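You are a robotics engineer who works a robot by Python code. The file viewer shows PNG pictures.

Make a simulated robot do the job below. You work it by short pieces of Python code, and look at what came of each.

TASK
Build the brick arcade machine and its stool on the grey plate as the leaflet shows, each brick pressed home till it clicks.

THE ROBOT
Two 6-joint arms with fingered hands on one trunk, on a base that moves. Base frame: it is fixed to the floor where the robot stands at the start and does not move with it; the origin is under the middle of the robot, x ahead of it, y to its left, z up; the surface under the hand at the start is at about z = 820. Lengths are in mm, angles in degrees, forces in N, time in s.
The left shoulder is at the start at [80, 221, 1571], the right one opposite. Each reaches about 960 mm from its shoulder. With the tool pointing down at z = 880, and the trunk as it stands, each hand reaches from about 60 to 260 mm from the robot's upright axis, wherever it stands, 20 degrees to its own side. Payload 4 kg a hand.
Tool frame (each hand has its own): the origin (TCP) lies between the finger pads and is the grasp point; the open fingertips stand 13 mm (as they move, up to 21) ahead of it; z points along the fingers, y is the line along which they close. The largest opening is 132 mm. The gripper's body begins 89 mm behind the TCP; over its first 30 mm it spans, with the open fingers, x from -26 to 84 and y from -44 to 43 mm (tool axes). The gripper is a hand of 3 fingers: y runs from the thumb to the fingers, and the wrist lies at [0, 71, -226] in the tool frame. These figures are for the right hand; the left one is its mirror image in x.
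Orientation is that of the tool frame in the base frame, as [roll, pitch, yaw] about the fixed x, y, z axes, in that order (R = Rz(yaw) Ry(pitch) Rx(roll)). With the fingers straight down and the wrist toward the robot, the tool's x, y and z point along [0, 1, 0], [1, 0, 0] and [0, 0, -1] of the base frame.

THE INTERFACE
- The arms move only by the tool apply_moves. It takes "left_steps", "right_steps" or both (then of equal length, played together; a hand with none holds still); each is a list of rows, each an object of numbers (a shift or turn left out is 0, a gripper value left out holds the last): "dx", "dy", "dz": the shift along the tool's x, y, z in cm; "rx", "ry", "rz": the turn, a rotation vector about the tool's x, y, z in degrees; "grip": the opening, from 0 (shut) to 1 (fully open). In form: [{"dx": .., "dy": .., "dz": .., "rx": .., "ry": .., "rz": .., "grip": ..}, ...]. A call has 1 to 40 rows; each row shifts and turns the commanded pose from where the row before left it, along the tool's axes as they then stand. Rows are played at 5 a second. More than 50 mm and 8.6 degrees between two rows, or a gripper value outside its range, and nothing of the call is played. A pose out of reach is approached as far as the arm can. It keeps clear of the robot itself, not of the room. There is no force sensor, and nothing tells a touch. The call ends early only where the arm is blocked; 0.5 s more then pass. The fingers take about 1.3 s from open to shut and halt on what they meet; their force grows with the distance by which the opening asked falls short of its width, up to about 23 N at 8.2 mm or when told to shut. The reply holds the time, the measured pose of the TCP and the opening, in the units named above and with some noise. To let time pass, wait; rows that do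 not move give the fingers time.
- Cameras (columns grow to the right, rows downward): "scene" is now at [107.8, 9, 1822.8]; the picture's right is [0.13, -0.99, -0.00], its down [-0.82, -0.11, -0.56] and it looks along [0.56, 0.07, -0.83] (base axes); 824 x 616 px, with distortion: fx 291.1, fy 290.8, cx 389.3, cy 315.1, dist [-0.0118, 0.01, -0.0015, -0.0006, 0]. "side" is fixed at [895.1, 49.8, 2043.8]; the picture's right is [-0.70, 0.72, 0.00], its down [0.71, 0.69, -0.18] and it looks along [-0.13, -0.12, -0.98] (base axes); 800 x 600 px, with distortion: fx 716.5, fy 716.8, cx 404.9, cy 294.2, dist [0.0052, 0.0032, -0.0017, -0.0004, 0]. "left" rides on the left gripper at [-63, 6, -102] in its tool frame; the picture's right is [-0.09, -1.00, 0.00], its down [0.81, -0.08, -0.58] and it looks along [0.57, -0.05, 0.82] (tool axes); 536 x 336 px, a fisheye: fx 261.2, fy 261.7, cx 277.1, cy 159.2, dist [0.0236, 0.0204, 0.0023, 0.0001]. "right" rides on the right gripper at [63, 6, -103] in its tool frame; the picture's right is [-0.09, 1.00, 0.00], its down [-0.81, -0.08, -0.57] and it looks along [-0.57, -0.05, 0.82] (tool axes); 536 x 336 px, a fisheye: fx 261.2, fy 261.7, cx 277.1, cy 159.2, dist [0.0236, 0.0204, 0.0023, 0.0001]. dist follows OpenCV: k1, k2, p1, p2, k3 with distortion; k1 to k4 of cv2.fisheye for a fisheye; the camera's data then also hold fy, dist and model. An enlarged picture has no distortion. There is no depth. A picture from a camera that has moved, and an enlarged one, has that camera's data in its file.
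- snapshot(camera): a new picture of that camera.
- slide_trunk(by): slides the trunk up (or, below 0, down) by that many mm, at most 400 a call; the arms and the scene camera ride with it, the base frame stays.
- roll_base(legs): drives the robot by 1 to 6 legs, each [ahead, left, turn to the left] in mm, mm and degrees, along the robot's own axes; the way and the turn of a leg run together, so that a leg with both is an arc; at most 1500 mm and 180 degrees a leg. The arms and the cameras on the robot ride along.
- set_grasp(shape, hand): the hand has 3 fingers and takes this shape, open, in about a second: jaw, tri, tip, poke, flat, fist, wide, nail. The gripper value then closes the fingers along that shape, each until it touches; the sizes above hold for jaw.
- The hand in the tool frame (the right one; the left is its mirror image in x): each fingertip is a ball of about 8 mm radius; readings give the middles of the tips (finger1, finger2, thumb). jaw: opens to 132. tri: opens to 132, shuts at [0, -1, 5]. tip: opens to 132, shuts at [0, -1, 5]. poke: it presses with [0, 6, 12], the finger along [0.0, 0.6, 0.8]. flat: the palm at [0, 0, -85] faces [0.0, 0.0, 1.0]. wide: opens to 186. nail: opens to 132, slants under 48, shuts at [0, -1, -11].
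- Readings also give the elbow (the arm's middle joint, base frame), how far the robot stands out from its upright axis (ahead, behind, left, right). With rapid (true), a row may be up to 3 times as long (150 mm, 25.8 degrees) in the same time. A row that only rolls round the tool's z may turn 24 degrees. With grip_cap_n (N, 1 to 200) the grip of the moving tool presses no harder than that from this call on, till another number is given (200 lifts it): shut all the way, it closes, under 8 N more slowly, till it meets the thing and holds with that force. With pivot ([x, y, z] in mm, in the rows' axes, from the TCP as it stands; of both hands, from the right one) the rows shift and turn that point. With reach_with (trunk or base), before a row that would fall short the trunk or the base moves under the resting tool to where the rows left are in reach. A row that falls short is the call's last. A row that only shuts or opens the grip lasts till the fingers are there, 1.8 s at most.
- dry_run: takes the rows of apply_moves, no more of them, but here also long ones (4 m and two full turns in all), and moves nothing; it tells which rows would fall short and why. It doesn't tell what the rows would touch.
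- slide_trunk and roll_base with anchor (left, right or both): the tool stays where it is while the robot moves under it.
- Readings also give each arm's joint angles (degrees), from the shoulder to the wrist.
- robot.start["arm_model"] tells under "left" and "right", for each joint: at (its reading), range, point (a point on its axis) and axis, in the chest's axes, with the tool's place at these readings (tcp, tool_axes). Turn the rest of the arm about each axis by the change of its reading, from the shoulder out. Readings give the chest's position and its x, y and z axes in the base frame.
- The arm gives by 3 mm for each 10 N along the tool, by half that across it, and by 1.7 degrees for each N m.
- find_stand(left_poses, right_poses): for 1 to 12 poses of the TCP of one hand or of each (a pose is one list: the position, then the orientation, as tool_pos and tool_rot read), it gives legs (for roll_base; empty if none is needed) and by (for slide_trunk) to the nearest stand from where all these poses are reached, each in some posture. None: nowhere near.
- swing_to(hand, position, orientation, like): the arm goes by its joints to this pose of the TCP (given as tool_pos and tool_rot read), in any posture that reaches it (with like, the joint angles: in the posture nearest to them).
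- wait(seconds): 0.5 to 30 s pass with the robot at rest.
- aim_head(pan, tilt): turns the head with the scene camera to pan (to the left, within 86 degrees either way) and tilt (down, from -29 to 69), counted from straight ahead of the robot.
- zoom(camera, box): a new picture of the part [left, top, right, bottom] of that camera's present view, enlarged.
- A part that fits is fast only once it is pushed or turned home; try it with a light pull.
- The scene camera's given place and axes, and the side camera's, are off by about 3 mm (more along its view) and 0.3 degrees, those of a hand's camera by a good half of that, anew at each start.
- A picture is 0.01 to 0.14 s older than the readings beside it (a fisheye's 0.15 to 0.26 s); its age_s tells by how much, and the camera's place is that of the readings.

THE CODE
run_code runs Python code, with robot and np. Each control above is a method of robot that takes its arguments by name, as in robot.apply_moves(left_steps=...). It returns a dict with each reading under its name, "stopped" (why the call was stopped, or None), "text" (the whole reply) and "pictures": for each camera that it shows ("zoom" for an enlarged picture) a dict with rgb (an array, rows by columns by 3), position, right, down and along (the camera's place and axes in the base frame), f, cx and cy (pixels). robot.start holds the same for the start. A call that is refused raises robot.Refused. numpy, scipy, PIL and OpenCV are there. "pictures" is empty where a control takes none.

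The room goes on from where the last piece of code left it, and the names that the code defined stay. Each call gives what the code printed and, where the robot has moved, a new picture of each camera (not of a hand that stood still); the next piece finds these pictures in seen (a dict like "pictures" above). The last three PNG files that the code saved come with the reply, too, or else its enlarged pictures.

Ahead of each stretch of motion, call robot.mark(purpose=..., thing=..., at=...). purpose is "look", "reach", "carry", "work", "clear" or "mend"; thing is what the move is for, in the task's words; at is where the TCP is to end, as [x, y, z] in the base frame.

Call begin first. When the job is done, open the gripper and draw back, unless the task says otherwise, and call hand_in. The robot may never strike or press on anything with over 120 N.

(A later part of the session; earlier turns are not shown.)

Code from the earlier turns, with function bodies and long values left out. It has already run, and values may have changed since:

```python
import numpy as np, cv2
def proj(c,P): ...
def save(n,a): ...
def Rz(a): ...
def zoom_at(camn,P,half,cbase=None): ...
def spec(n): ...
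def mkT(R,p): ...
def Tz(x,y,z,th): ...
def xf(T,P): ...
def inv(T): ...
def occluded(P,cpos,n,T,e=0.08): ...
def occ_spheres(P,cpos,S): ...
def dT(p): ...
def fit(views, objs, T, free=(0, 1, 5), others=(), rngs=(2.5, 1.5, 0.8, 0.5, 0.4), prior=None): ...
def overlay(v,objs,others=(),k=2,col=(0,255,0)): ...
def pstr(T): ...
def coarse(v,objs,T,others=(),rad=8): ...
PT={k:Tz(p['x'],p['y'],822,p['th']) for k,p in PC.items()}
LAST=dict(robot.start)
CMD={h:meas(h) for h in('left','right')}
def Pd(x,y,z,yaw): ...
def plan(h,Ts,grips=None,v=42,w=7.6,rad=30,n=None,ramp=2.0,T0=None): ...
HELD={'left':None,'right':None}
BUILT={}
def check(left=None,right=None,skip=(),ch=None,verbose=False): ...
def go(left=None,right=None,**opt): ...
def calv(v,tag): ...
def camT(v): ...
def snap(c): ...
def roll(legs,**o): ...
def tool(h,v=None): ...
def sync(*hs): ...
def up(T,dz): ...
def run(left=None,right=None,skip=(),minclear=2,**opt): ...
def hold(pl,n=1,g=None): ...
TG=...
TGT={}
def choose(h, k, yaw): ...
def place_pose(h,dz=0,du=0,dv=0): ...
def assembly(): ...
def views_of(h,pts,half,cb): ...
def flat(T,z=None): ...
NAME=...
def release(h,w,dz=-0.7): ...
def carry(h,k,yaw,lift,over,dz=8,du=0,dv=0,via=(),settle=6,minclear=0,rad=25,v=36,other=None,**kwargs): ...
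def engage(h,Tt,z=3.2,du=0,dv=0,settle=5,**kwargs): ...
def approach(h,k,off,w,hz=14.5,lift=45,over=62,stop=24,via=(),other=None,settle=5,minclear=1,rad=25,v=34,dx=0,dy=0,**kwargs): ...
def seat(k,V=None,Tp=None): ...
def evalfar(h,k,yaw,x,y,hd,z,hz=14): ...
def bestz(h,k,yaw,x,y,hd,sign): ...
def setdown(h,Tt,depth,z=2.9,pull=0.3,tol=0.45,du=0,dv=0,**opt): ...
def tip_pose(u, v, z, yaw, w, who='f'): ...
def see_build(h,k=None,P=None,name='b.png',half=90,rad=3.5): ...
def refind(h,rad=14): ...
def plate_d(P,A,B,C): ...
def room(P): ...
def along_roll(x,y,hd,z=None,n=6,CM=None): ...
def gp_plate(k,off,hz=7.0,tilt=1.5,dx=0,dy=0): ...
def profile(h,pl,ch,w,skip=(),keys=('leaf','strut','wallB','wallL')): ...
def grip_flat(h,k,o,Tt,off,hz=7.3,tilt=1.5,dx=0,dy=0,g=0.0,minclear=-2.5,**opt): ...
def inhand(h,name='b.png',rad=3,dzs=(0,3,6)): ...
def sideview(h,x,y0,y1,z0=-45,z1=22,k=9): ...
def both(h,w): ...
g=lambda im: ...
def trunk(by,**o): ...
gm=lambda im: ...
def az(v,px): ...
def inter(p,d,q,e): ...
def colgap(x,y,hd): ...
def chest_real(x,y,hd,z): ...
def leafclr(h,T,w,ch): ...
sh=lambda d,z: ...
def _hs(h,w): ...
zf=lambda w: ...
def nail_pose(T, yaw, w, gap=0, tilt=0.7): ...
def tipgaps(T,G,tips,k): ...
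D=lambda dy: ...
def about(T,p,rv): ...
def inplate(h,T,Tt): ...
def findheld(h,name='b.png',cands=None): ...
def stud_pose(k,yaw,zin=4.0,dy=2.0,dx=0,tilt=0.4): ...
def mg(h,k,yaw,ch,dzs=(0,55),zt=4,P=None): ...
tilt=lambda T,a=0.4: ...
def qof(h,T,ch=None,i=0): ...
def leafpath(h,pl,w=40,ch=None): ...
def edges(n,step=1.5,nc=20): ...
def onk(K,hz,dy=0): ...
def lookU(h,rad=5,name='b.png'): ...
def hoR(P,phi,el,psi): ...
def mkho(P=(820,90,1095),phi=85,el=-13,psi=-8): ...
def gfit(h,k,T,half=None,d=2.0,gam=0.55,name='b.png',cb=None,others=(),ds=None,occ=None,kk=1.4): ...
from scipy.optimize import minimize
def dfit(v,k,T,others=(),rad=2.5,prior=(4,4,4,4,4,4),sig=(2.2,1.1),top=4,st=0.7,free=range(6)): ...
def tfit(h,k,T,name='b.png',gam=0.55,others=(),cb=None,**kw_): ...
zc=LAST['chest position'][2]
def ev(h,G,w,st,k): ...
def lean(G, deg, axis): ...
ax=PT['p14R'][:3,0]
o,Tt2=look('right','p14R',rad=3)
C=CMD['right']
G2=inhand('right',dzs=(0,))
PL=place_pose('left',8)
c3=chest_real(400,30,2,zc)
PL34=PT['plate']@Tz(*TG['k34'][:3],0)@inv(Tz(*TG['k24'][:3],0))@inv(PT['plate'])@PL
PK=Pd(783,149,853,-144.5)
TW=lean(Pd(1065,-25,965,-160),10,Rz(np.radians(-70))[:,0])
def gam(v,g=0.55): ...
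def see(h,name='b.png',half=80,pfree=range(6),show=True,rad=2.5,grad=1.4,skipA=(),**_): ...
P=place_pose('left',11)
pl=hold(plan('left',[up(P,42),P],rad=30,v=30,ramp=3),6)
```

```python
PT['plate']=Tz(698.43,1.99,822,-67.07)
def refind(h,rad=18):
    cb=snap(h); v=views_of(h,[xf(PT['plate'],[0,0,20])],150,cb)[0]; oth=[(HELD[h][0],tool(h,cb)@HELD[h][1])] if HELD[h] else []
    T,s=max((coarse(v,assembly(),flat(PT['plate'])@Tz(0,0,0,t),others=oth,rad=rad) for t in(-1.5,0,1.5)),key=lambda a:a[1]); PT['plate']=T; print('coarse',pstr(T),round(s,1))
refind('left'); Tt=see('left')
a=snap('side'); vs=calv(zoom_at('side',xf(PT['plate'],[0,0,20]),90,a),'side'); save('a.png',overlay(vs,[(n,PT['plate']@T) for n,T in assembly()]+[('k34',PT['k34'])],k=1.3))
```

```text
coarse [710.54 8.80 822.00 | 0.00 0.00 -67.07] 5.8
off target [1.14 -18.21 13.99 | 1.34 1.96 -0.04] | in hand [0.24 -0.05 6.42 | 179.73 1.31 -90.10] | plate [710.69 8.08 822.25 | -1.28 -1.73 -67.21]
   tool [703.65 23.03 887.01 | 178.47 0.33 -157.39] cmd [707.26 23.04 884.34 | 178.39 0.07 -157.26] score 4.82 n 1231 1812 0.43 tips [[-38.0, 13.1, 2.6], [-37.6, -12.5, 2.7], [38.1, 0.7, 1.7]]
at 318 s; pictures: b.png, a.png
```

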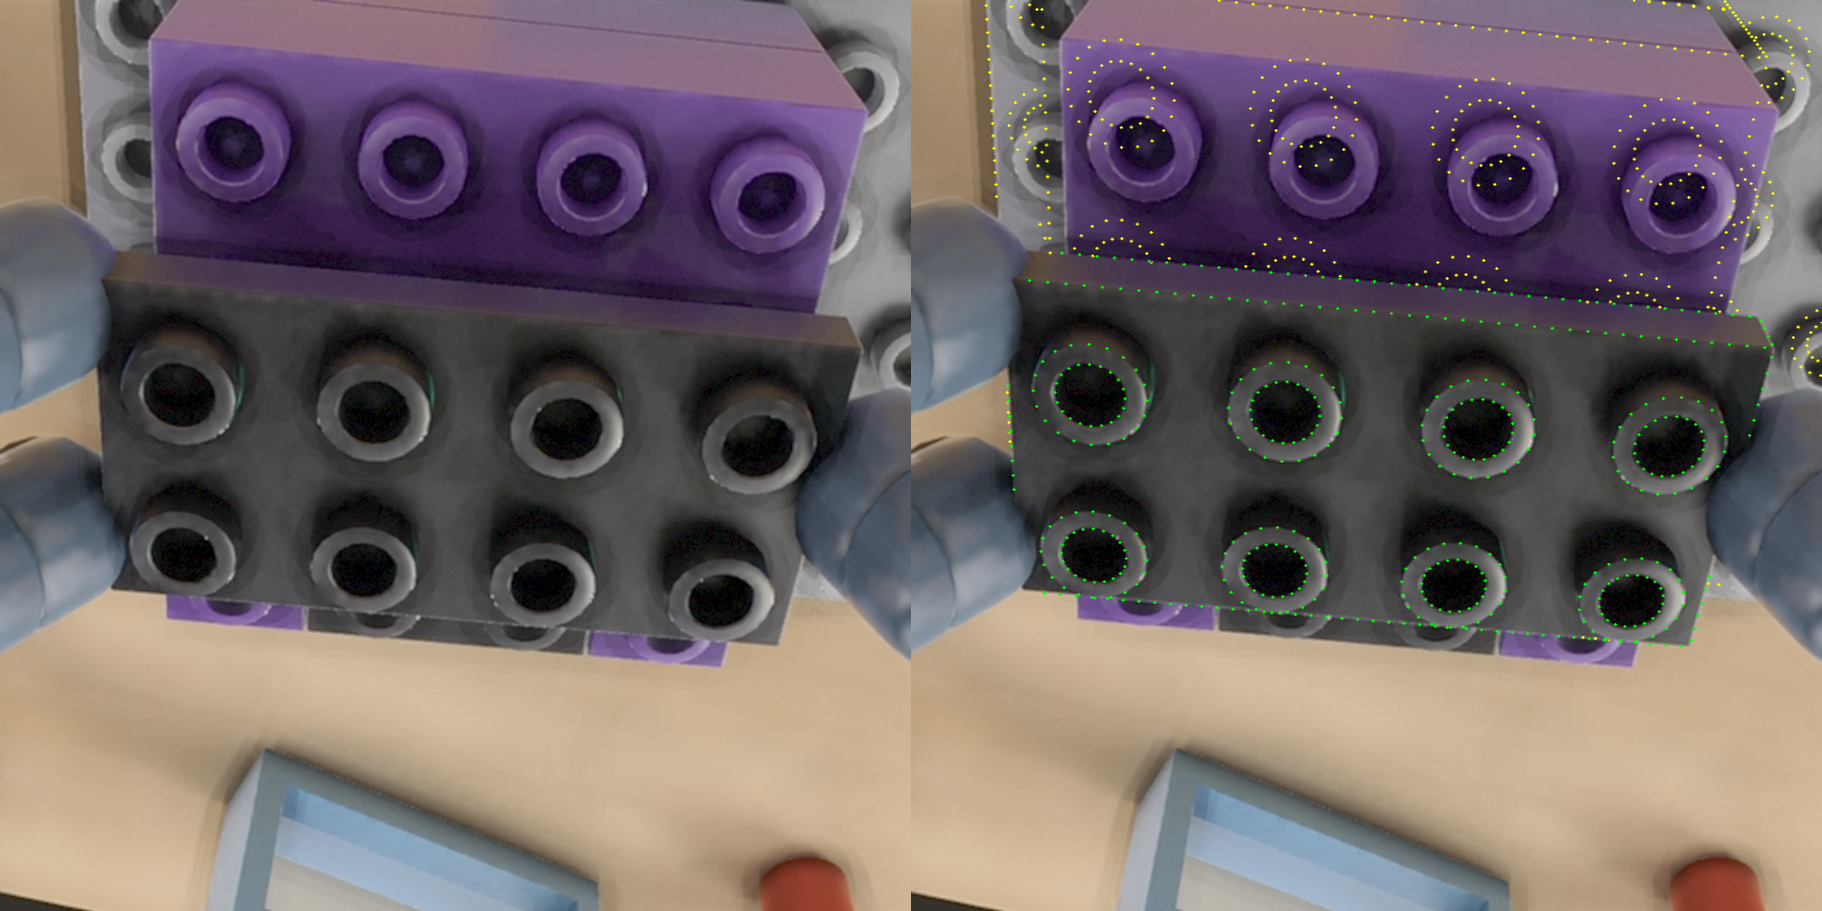

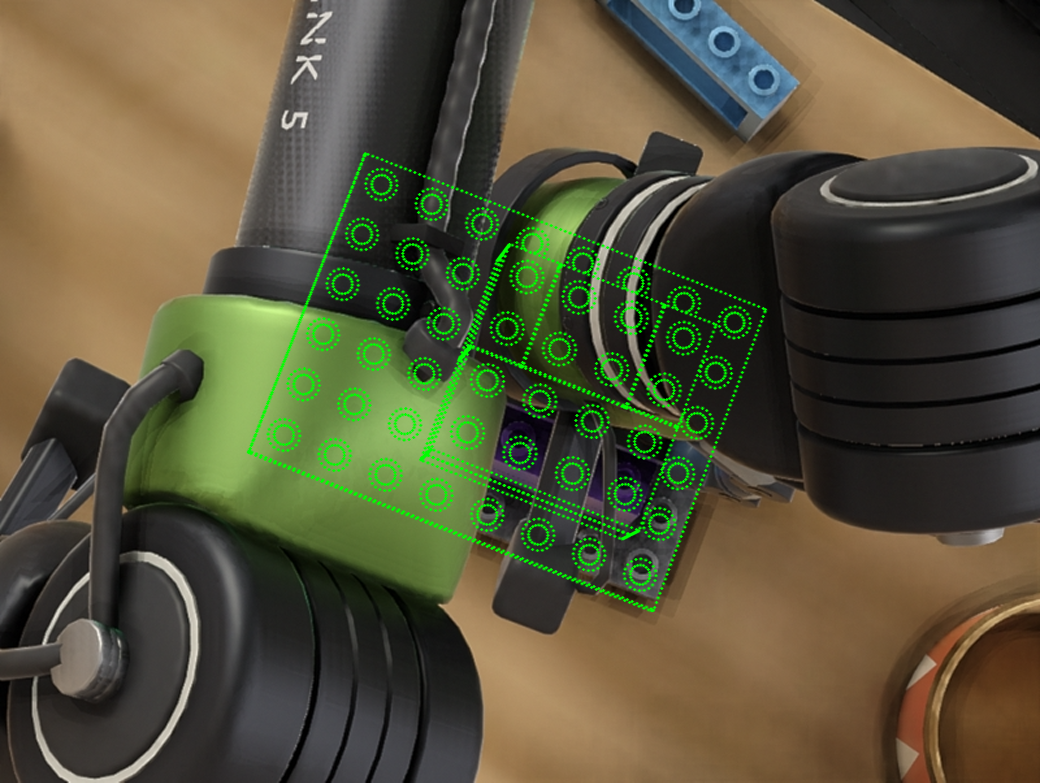

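```python
def afit(v,objs,T,others=(),rad=3.0,prior=(6,6,4,0.8,0.8,3),sig=(2.5,1.2),top=3,st=0.8,nmax=900):
    g=v['rgb'].astype(np.float32); H,W=g.shape[:2]; PM=[];TT=[]
    for n,Tl in objs:
        Pm,Tg,K=edges(n); P=xf(T@Tl,Pm); vis=~occ_spheres(P,v['position'],v.get('occ'))
        for n2,T2 in [(a,T@b) for a,b in objs]+list(others): vis&=~occluded(P,v['position'],n2,T2)
        u=proj(v,P); vis&=(u[:,0]>8)&(u[:,0]<W-8)&(u[:,1]>8)&(u[:,1]<H-8); PM.append(xf(Tl,Pm[vis])); TT.append(Tg[vis]@Tl[:3,:3].T)
    Pm=np.vstack(PM); Tg=np.vstack(TT)
    if len(Pm)>nmax: i=np.random.RandomState(0).choice(len(Pm),nmax,replace=False); Pm=Pm[i]; Tg=Tg[i]
    P=xf(T,Pm); uv=proj(v,P); t2=proj(v,P+0.05*Tg@T[:3,:3].T)-uv; nr=np.c_[t2[:,1],-t2[:,0]]; nr/=np.linalg.norm(nr,axis=1,keepdims=True)+1e-9
    def mk(s):
        im=cv2.GaussianBlur(g,(0,0),s); gx=cv2.Sobel(im,cv2.CV_32F,1,0)/8*s; gy=cv2.Sobel(im,cv2.CV_32F,0,1)/8*s
        def f(p):
            u=proj(v,xf(T@dT(p),Pm)).astype(np.float32); a=cv2.remap(gx,u[None,:,0],u[None,:,1],cv2.INTER_LINEAR)[0]; b=cv2.remap(gy,u[None,:,0],u[None,:,1],cv2.INTER_LINEAR)[0]
            return -np.sqrt(np.linalg.norm(a*nr[:,:1]+b*nr[:,1:],axis=1)+0.2).mean()+0.02*np.sum((p/np.array(prior))**2)
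        return f
    F=[mk(s) for s in sig]; C=sorted(((F[0](np.array([a,b,0,0,0,0])),(a,b)) for a in np.arange(-rad,rad+.01,st) for b in np.arange(-rad,rad+.01,st)),key=lambda c:c[0]); out=[]; used=[]
    for _,ab in C:
        if any(np.hypot(ab[0]-u[0],ab[1]-u[1])<1.3 for u in used): continue
        used.append(ab); x=np.r_[ab,0,0,0,0]
        for f,s in zip(F,(0.8,0.3)):
            for rep in range(2): r=minimize(f,x,method='Nelder-Mead',options=dict(initial_simplex=x+np.vstack([np.zeros(6),np.diag([1,1,1,.4,.4,.7])*s]),xatol=0.02,fatol=1e-4,maxfev=700)); x=r.x
        out.append((r.fun,x))
        if len(used)>=top: break
    out.sort(key=lambda c:c[0]); return T@dT(out[0][1]),[round(float(-o[0]),2) for o in out]
def refind(h,rad=14):
    cb=snap(h); v=gam(views_of(h,[xf(PT['plate'],[0,0,25])],140,cb)[0],0.7); oth=[(HELD[h][0],tool(h,cb)@HELD[h][1])] if HELD[h] else []
    T,s=afit(v,assembly(),flat(PT['plate']),oth,rad=rad,st=1.0,prior=(30,30,4,0.8,0.8,3),top=4); T,s2=afit(v,assembly(),T,oth,rad=0.8,top=1); PT['plate']=T; print('refind',pstr(T),s,s2)
PT['plate']=Tz(706,5,822,-67.1); refind('left',10); Tt=see('left',rad=1)
```

```text
refind [707.96 6.36 822.79 | -0.18 -0.00 -67.44] [4.9, 4.9, 4.9, 4.9] [5.05]
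off target [-1.18 -13.95 13.05 | 0.19 0.16 0.17] | in hand [0.26 -0.07 6.46 | 179.75 1.34 -90.13] | plate [708.00 6.38 822.70 | -0.11 0.03 -67.43]
   tool [703.65 23.03 887.01 | 178.47 0.33 -157.39] cmd [707.26 23.04 884.34 | 178.39 0.07 -157.26] score 4.78 n 1956 1991 0.2 tips [[-38.0, 13.1, 2.7], [-37.6, -12.5, 2.8], [38.1, 0.7, 1.7]]
at 318 s; pictures: b.png
```

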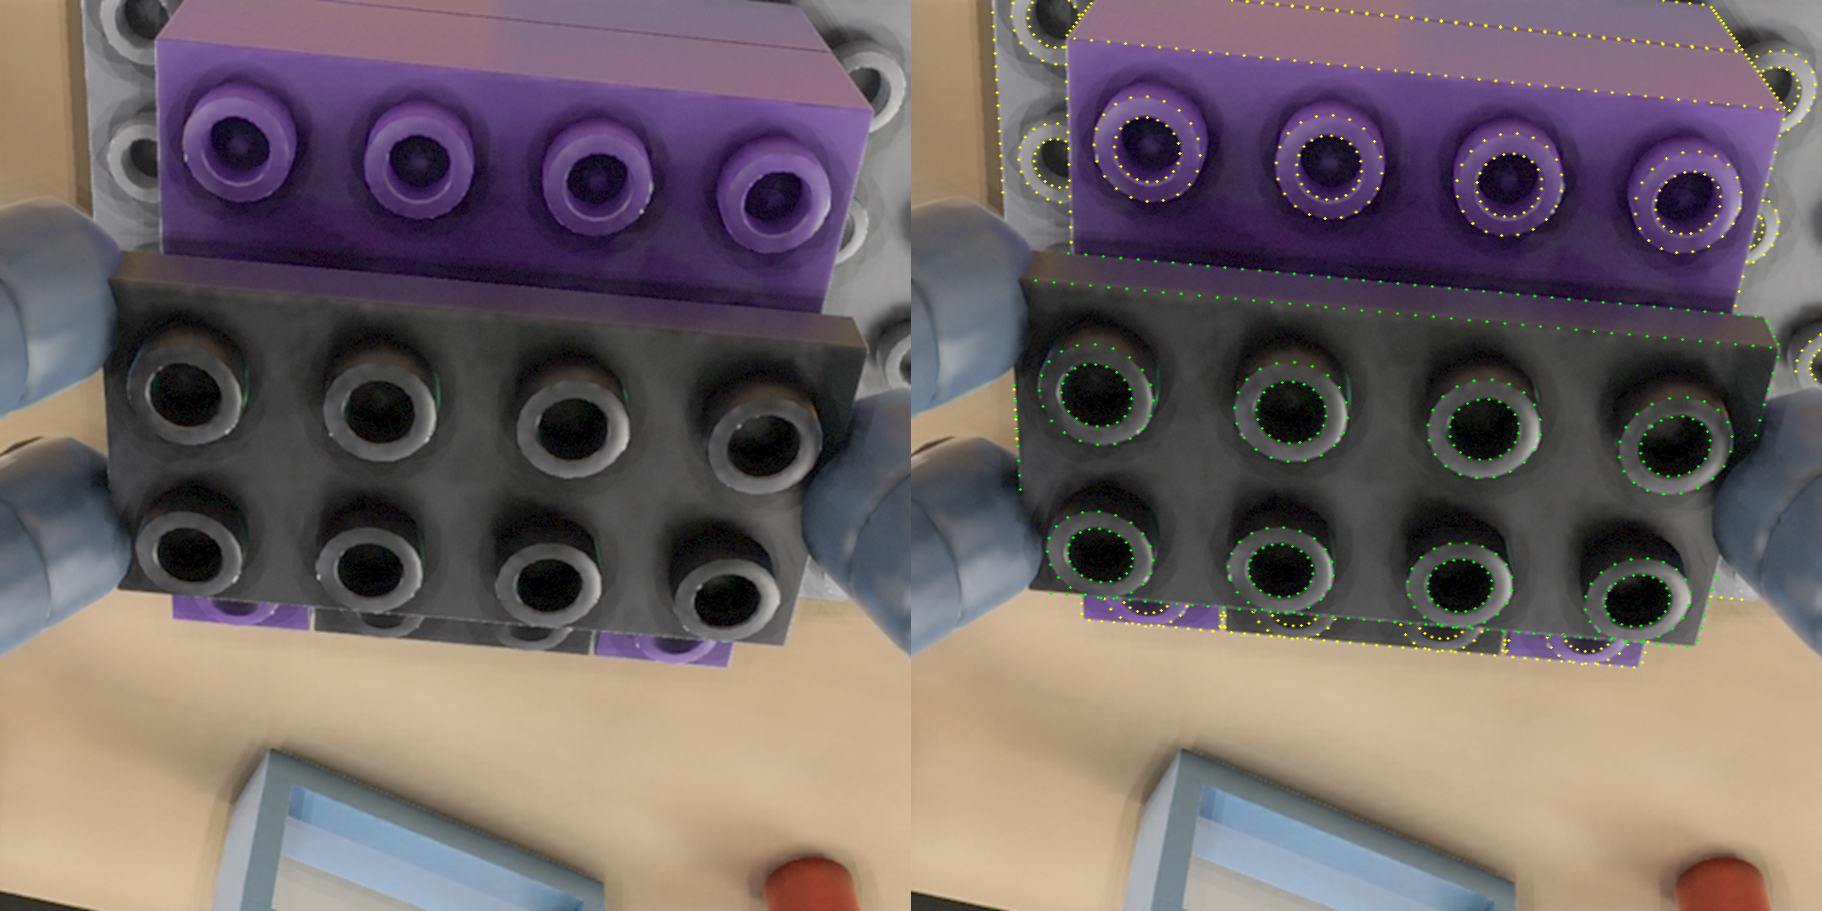

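```python
CMD['left']=Tt
r=run(left=hold(plan('left',[place_pose('left',10,0,-2),place_pose('left',7)],v=7,rad=2,ramp=1.5),5),minclear=-2); Tt=see('left',rad=1.5)
s0=robot.start['pictures']['side']; v0=dict(s0); save('a.png',overlay(s0,[('plate',PT['plate'])],k=3)[800:1200,1150:1650])
```

```text
{'left': {'n': 9, 'clear': (1.0, 'p24F', 'fing', 3), 'margin': (31, 0), 'jump': 2, 'q': [-39, -14, 94, 25, -48, 137]}, 'arms': 64} 
left t 320.5 at [716.8, 25.2, 880.1] [178.5, 0.3, -157.4] err [-0.2 -2.1 -0.8] w 58.6 [[-12.8, 38.0, 4.7], [12.8, 37.6, 4.5], [-0.5, -38.1, 3.9]]
off target [0.89 -0.39 7.40 | 0.04 -0.15 0.31] | in hand [0.19 -0.11 6.35 | 179.72 1.69 -90.31] | plate [708.49 5.86 820.76 | 0.09 -0.00 -67.40]
   tool [717.17 25.79 879.33 | 178.46 0.40 -157.39] cmd [716.99 27.32 880.94 | 178.63 0.14 -157.56] score 5.01 n 2383 2426 0.23 tips [[-38.0, 13.2, 2.8], [-37.7, -12.4, 2.9], [38.0, 0.5, 1.3]]
at 320 s; pictures: scene, left, side, b.png, a.png
```

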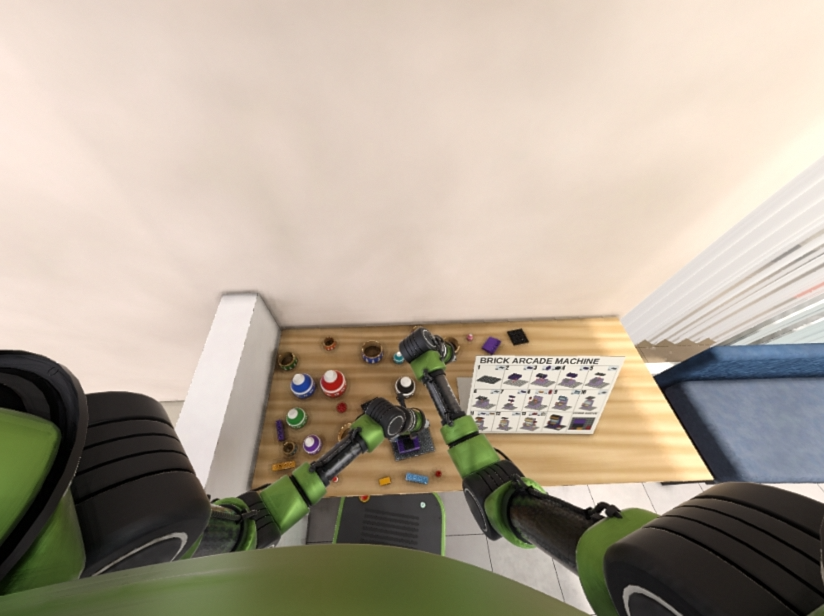

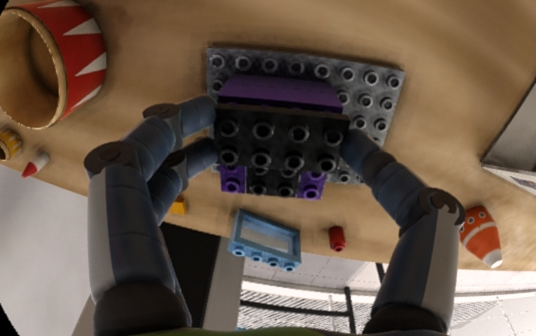

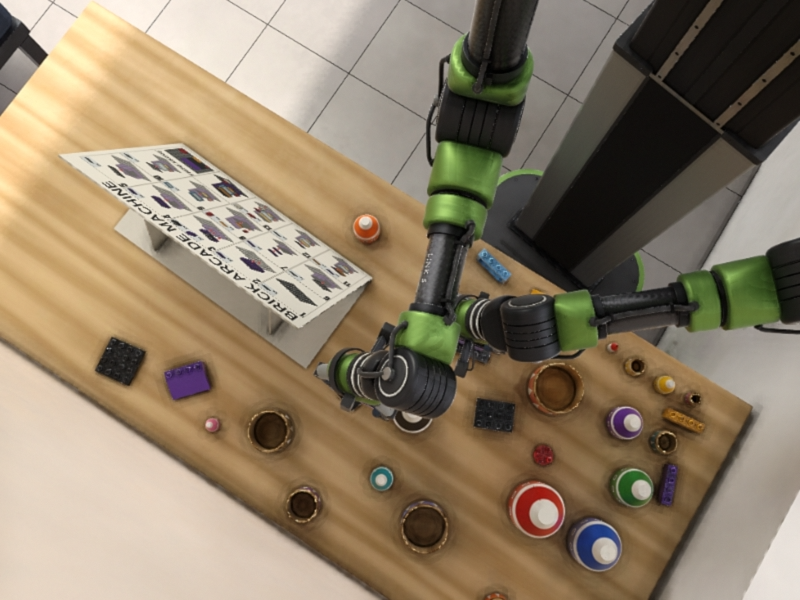

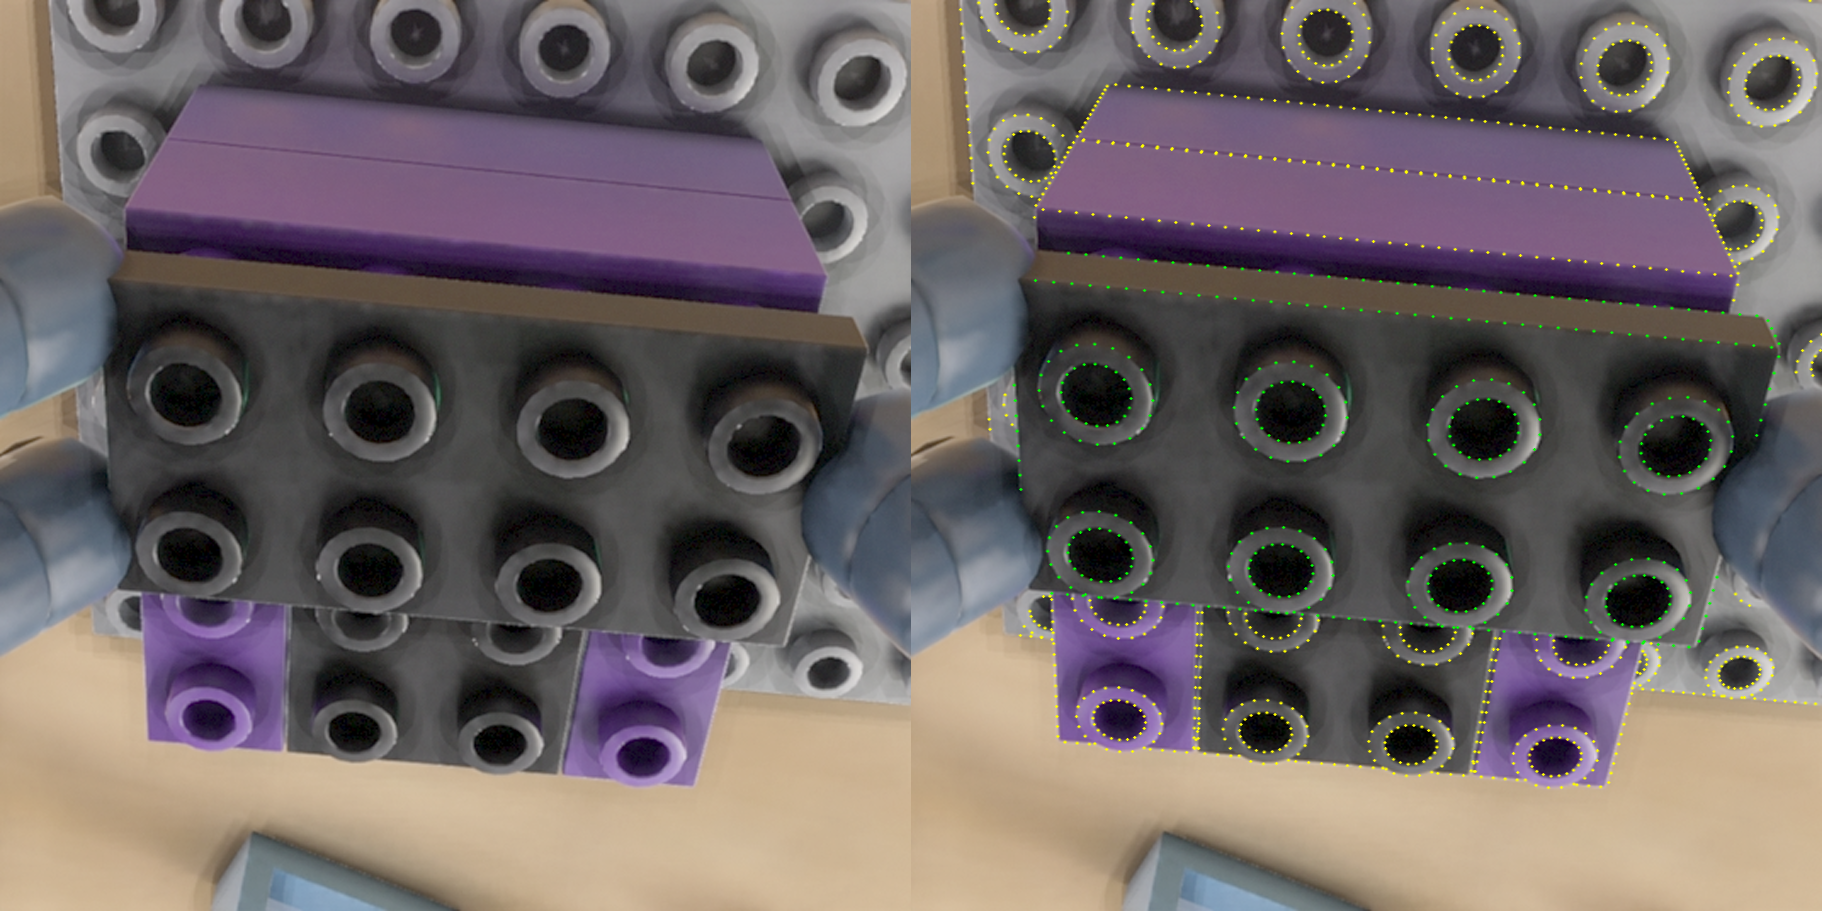

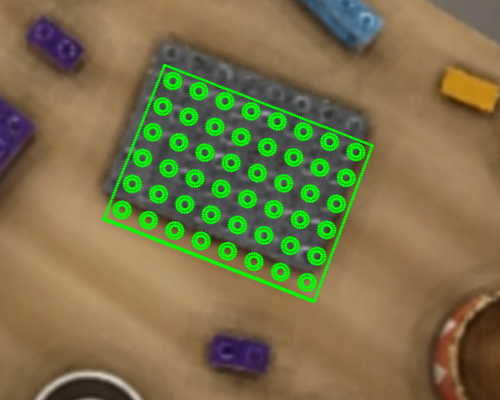

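```python
robot.mark(purpose='carry',thing=NAME['k24'],at=place_pose('left')[:3,3].round().tolist())
Tt=engage('left',Tt,z=2.7,rad=1.5)
```

```text
left t 322.7 at [716.0, 26.4, 875.5] [178.5, 0.2, -158.0] err [-1.2 -0.3  0.9] w 58.1 [[-11.7, 37.6, 5.0], [11.6, 36.8, 4.7], [-0.5, -38.1, 3.9]]
off target [0.01 -0.00 3.53 | -0.26 0.80 -0.14] | in hand [0.23 -0.47 6.48 | 179.53 0.74 -90.15] | plate [708.34 5.29 821.90 | 0.01 0.05 -67.55]
   tool [717.11 26.48 876.74 | 178.41 0.21 -157.85] cmd [717.20 26.74 874.64 | 178.31 0.36 -157.71] score 5.15 n 2531 2575 0.22 tips [[-38.0, 12.0, 2.1], [-37.3, -11.3, 2.2], [37.7, 0.6, 2.1]]
at 323 s; pictures: scene, left, side, b.png
```

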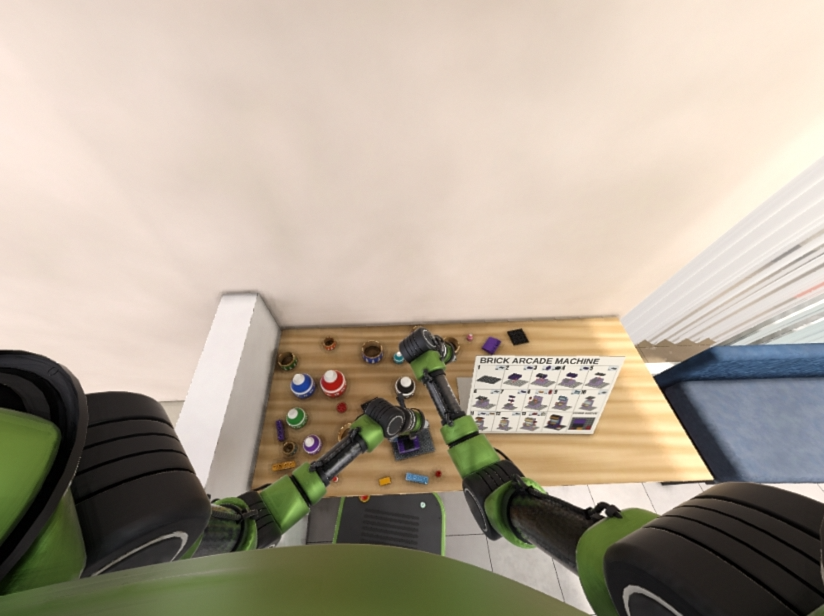

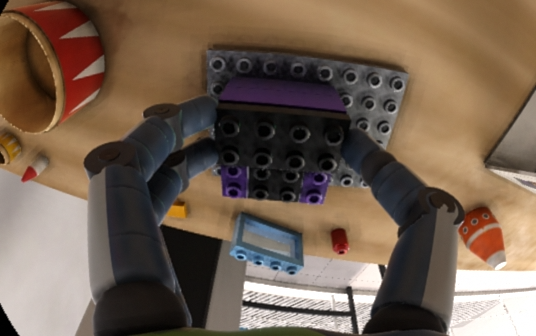

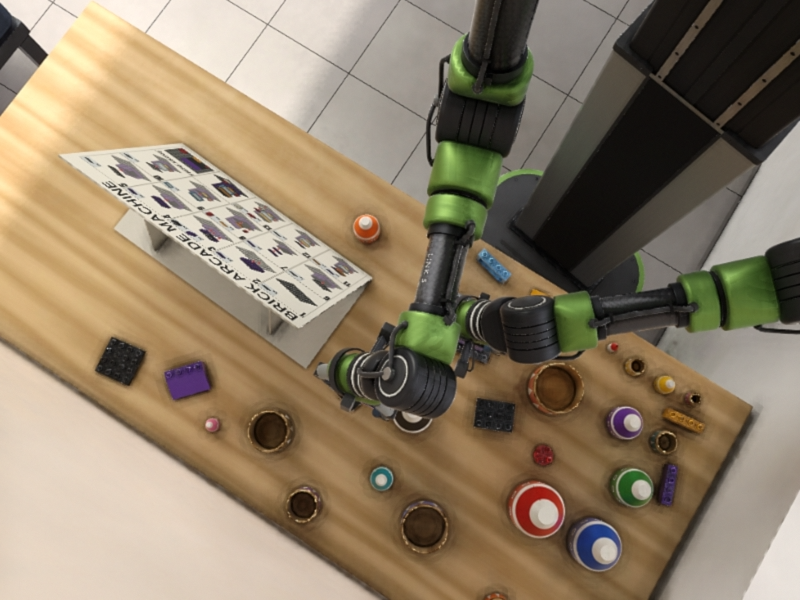

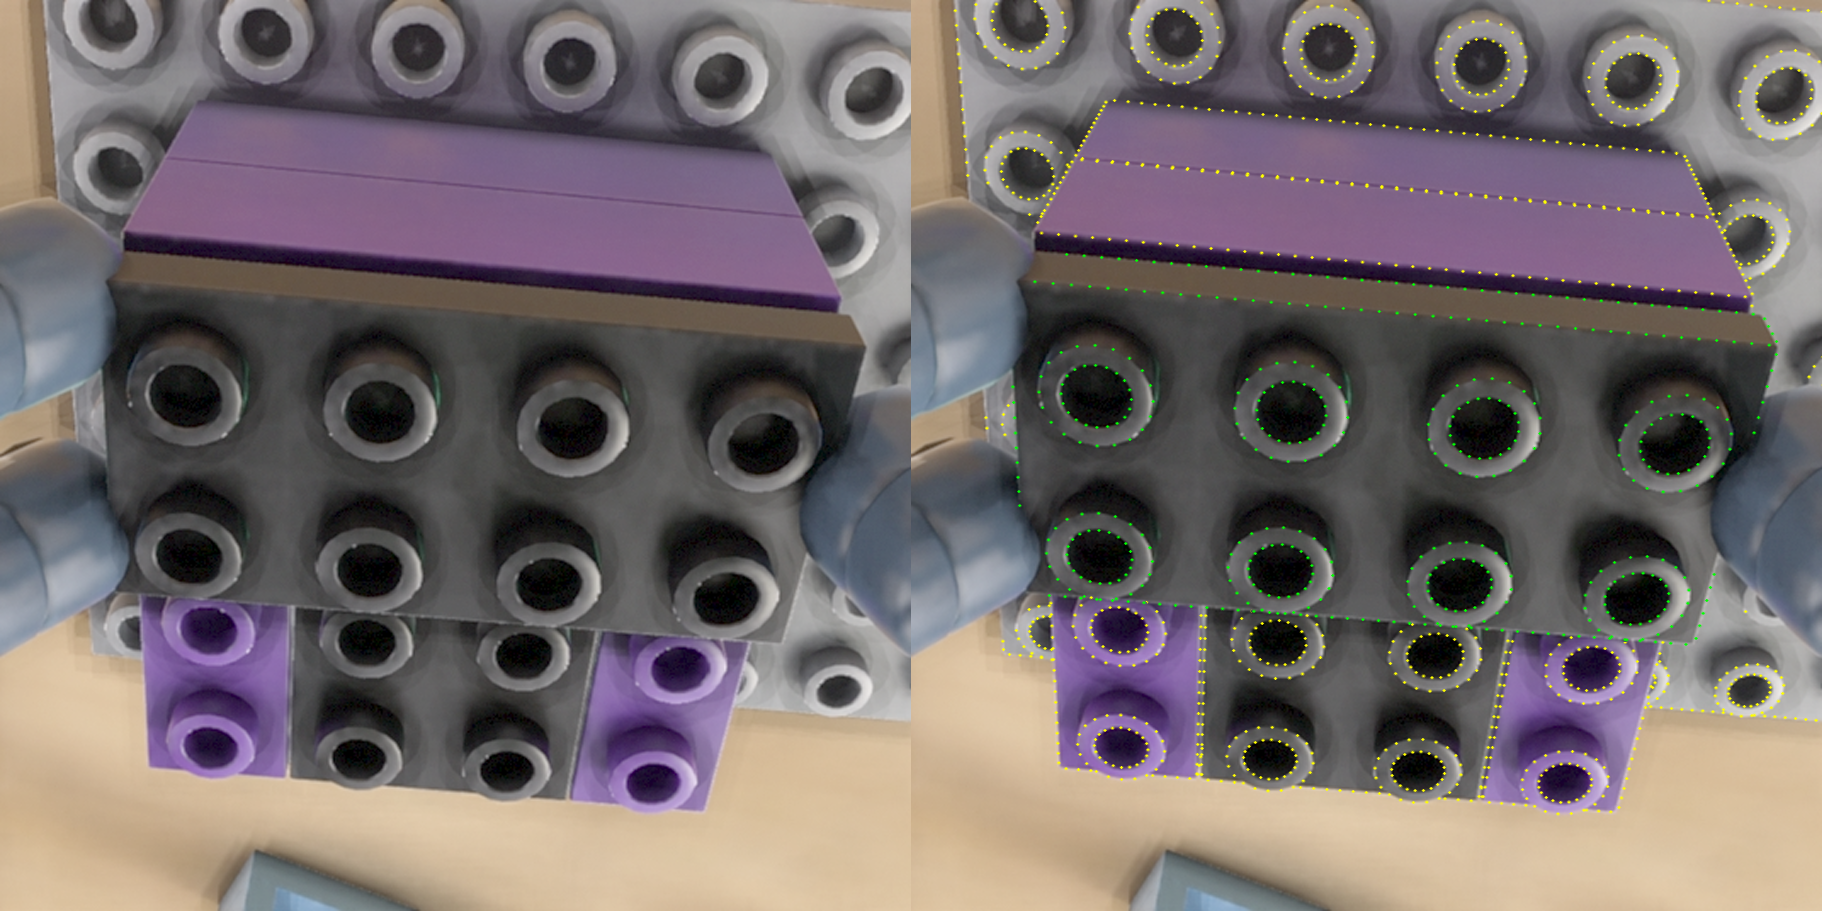

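```python
def seeb(h,k=None,P=None,name='b.png',half=92,z0=None,rad=1.5):
    # measures the build, and the piece k on it
    cb=snap(h); Tt=tool(h,cb); c=xf(PT['plate'],TG[k][:3] if P is None else P)+[0,0,6]
    V=views_of(h,[c],half,cb); Vw=views_of(h,[c],150,cb); Vw[0]['w']=1.5; Tp=PT['plate']; A=[(n,T) for n,T in assembly() if n!=k]; vg=gam(V[0])
    oth=([(k,Tp@Tz(0,0,z0 or 0,0)@BUILT[k])] if k else [])+([(HELD[h][0],Tt@HELD[h][1])] if HELD[h] else [])
    Tp,s=afit(gam(Vw[0],0.7),A,Tp,oth,rad=max(rad,2.4),top=2)
    Tp,ip=fit(V+Vw,A,Tp,free=range(6),rngs=(0.8,0.5,0.35,0.3),others=oth,prior=(3,3,3,0.4,0.4,3)); PT['plate']=Tp; see.V=V+Vw
    print('plate',pstr(Tp),s,ip['n'],ip['nvis'],ip['med'],'tips in plate',inplate(h,Tp,Tt).tolist()); objs=[(n,Tp@T) for n,T in A]; raw=cv2.resize(vg['rgb'],None,fx=1.7,fy=1.7,interpolation=cv2.INTER_CUBIC); im=overlay(vg,objs,oth,k=1.7,col=(255,255,0))
    if k:
        best=None
        for z in([0,3.5] if z0 is None else [z0]):
            Tb,sc=dfit(vg,k,Tp@Tz(0,0,z,0)@BUILT[k],others=objs,rad=0.7,top=2,prior=(0.6,0.6,4,4,4,1))
            if best is None or sc[0]>best[1]: best=(Tb,sc[0])
        Tb=best[0]; seeb.E=inv(Tz(*TG[k][:3],0))@inv(Tp)@Tb@inv(mkT(BUILT[k][:3,:3],[0,0,0])); print(k,'off target',pstr(seeb.E),best[1]); a=overlay(vg,[(k,Tb)],objs,k=1.7); im=np.where((a!=raw).any(2,keepdims=True),a,im)
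    save(name,np.hstack([raw,im])); return Tt
PT['plate']=flat(PT['plate'],PT['plate'][2,3]); C=Tt.copy(); CMD['left']=up(Tt,-1.2)
TP=tip_pose(-16,16,65.85+4,-90,36); print(pstr(TP))
robot.mark(purpose='work',thing=NAME['k24'],at=up(TP,-8)[:3,3].round().tolist())
r=go(left=[(up(C,-0.6),None),(up(C,-0.6),74/132)]); k=HELD['left'][0]; BUILT[k]=TGT[k]; HELD['left']=None
pl=hold(plan('left',[up(C,19),up(TP,3),TP],[None,36/132,None],rad=6,v=9,ramp=1.5),4)
r=run(left=pl,minclear=-1); Tt=seeb('left','k24',z0=3.5)
```

```text
[727.03 1.97 896.75 | -180.00 0.00 -157.55]
left t 324.0 at [716.0, 26.3, 875.3] [178.5, 0.2, -158.0] err [-1.1 -0.2 -0.8] w 74.4 [[-12.3, 45.3, 4.8], [12.7, 45.2, 5.1], [0.3, -45.8, 4.6]]
{'left': {'n': 11, 'clear': (4.1, 'k24', 'fing', 0), 'margin': (31, 5), 'jump': 2, 'q': [-41, -12, 94, 24, -49, 141]}, 'arms': 41} 
left t 326.4 at [724.8, 1.7, 896.4] [-180.0, -0.2, -157.3] err [-2.2 -0.3 -0.3] w 35.5 [[-11.6, 26.2, 5.6], [12.6, 26.9, 4.6], [-0.2, -27.1, 3.2]]
plate [707.36 6.26 822.10 | 0.04 -0.12 -67.58] [4.94, 4.94] 2693 2724 0.17 tips in plate [[-16.3, 26.7, 69.2], [-16.9, 2.5, 70.3], [37.0, 15.6, 71.5]]
k24 off target [0.20 0.09 3.62 | -0.17 0.04 0.09] 4.64
at 326 s; pictures: scene, left, side, b.png
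```

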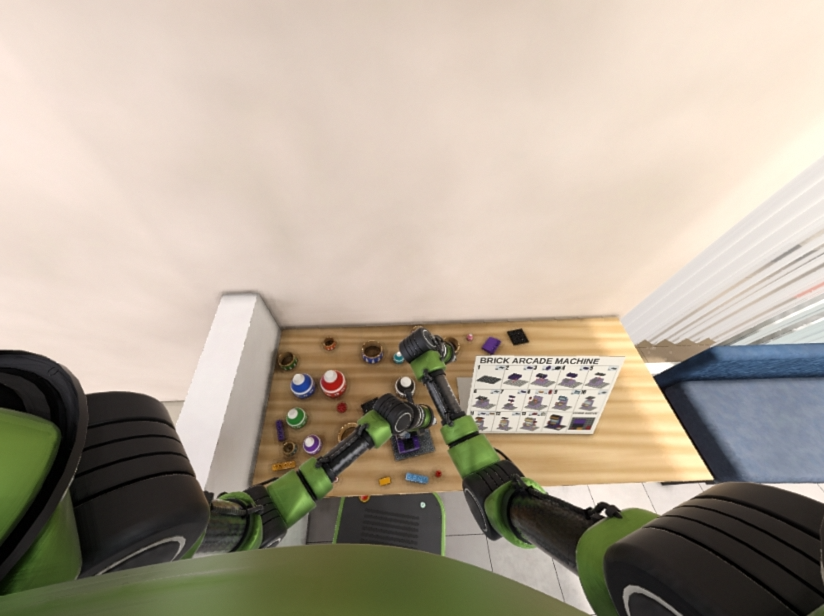

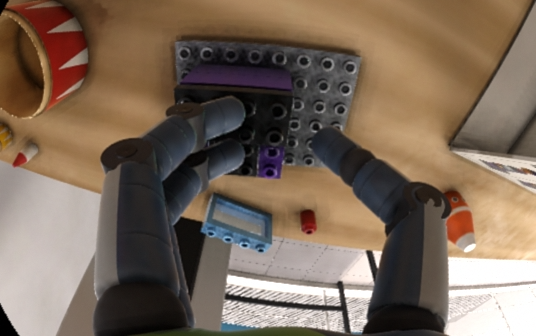

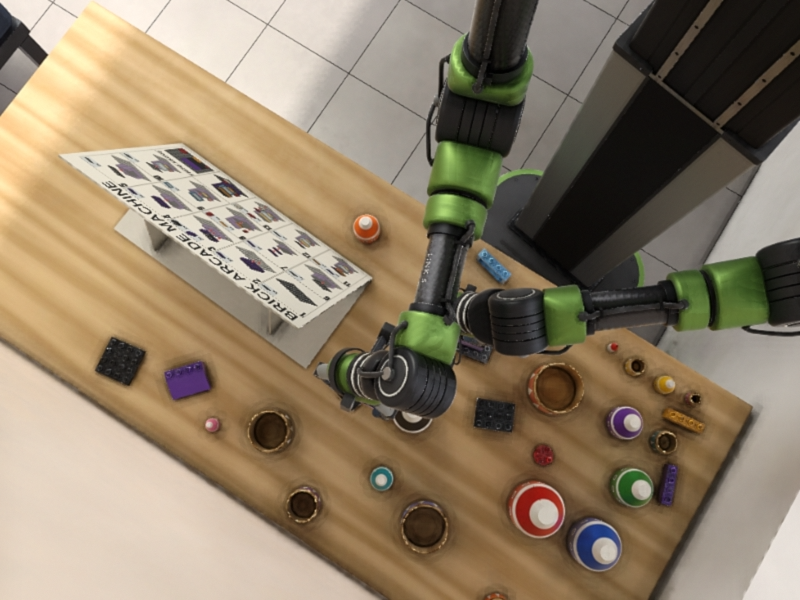

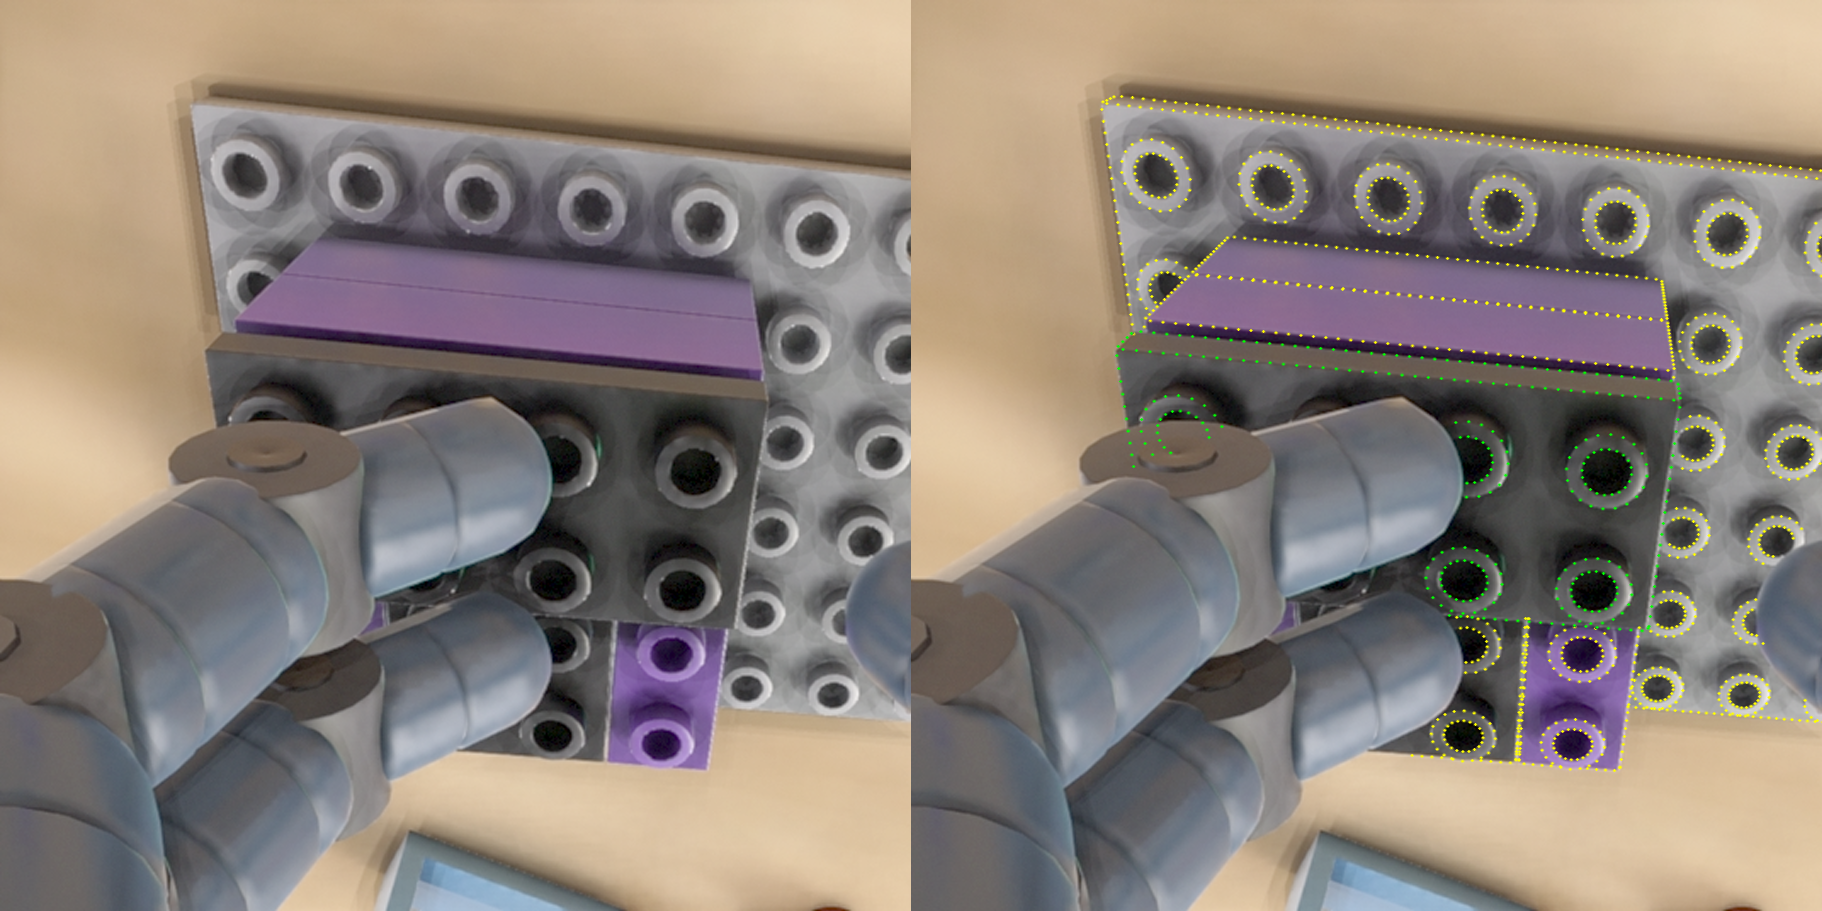

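```python
def tpress(h,Tt,k,u,v,zc,depth=17.5,yaw=-90,w=36,back=5,who='f',n=8,**opt):
    CMD[h]=Tt; PT['plate']=flat(PT['plate'],PT['plate'][2,3]); A=tip_pose(u,v,zc+1.0,yaw,w,who); B=up(A,-1-depth); C=up(A,back-1)
    pl=plan(h,[A],n=2,ramp=0.5)+hold(plan(h,[B],n=n,ramp=1.5,T0=A),2)+hold(plan(h,[C],n=4,ramp=1,T0=B),3)
    robot.mark(purpose='work',thing=NAME[k],at=up(A,-5)[:3,3].round().tolist())
    return go(**{h:pl},**opt)
r=tpress('left',Tt,'k24',-16,16,65.85); Tt=seeb('left','k24')
```

```text
left t 330.3 at [726.9, 3.4, 899.0] [180.0, -0.2, -157.8] err [0.9 0.5 1. ] w 35.6 [[-11.6, 26.2, 5.6], [12.6, 26.9, 4.6], [-0.2, -27.1, 3.2]]
plate [708.17 5.87 822.20 | -0.17 -0.05 -67.60] [4.91, 4.91] 2805 2830 0.19 tips in plate [[-16.5, 27.0, 70.9], [-17.2, 2.8, 72.0], [36.8, 15.5, 73.3]]
k24 off target [0.22 0.19 0.20 | 0.04 -0.42 0.10] 4.56
at 330 s; pictures: scene, side, b.png
```

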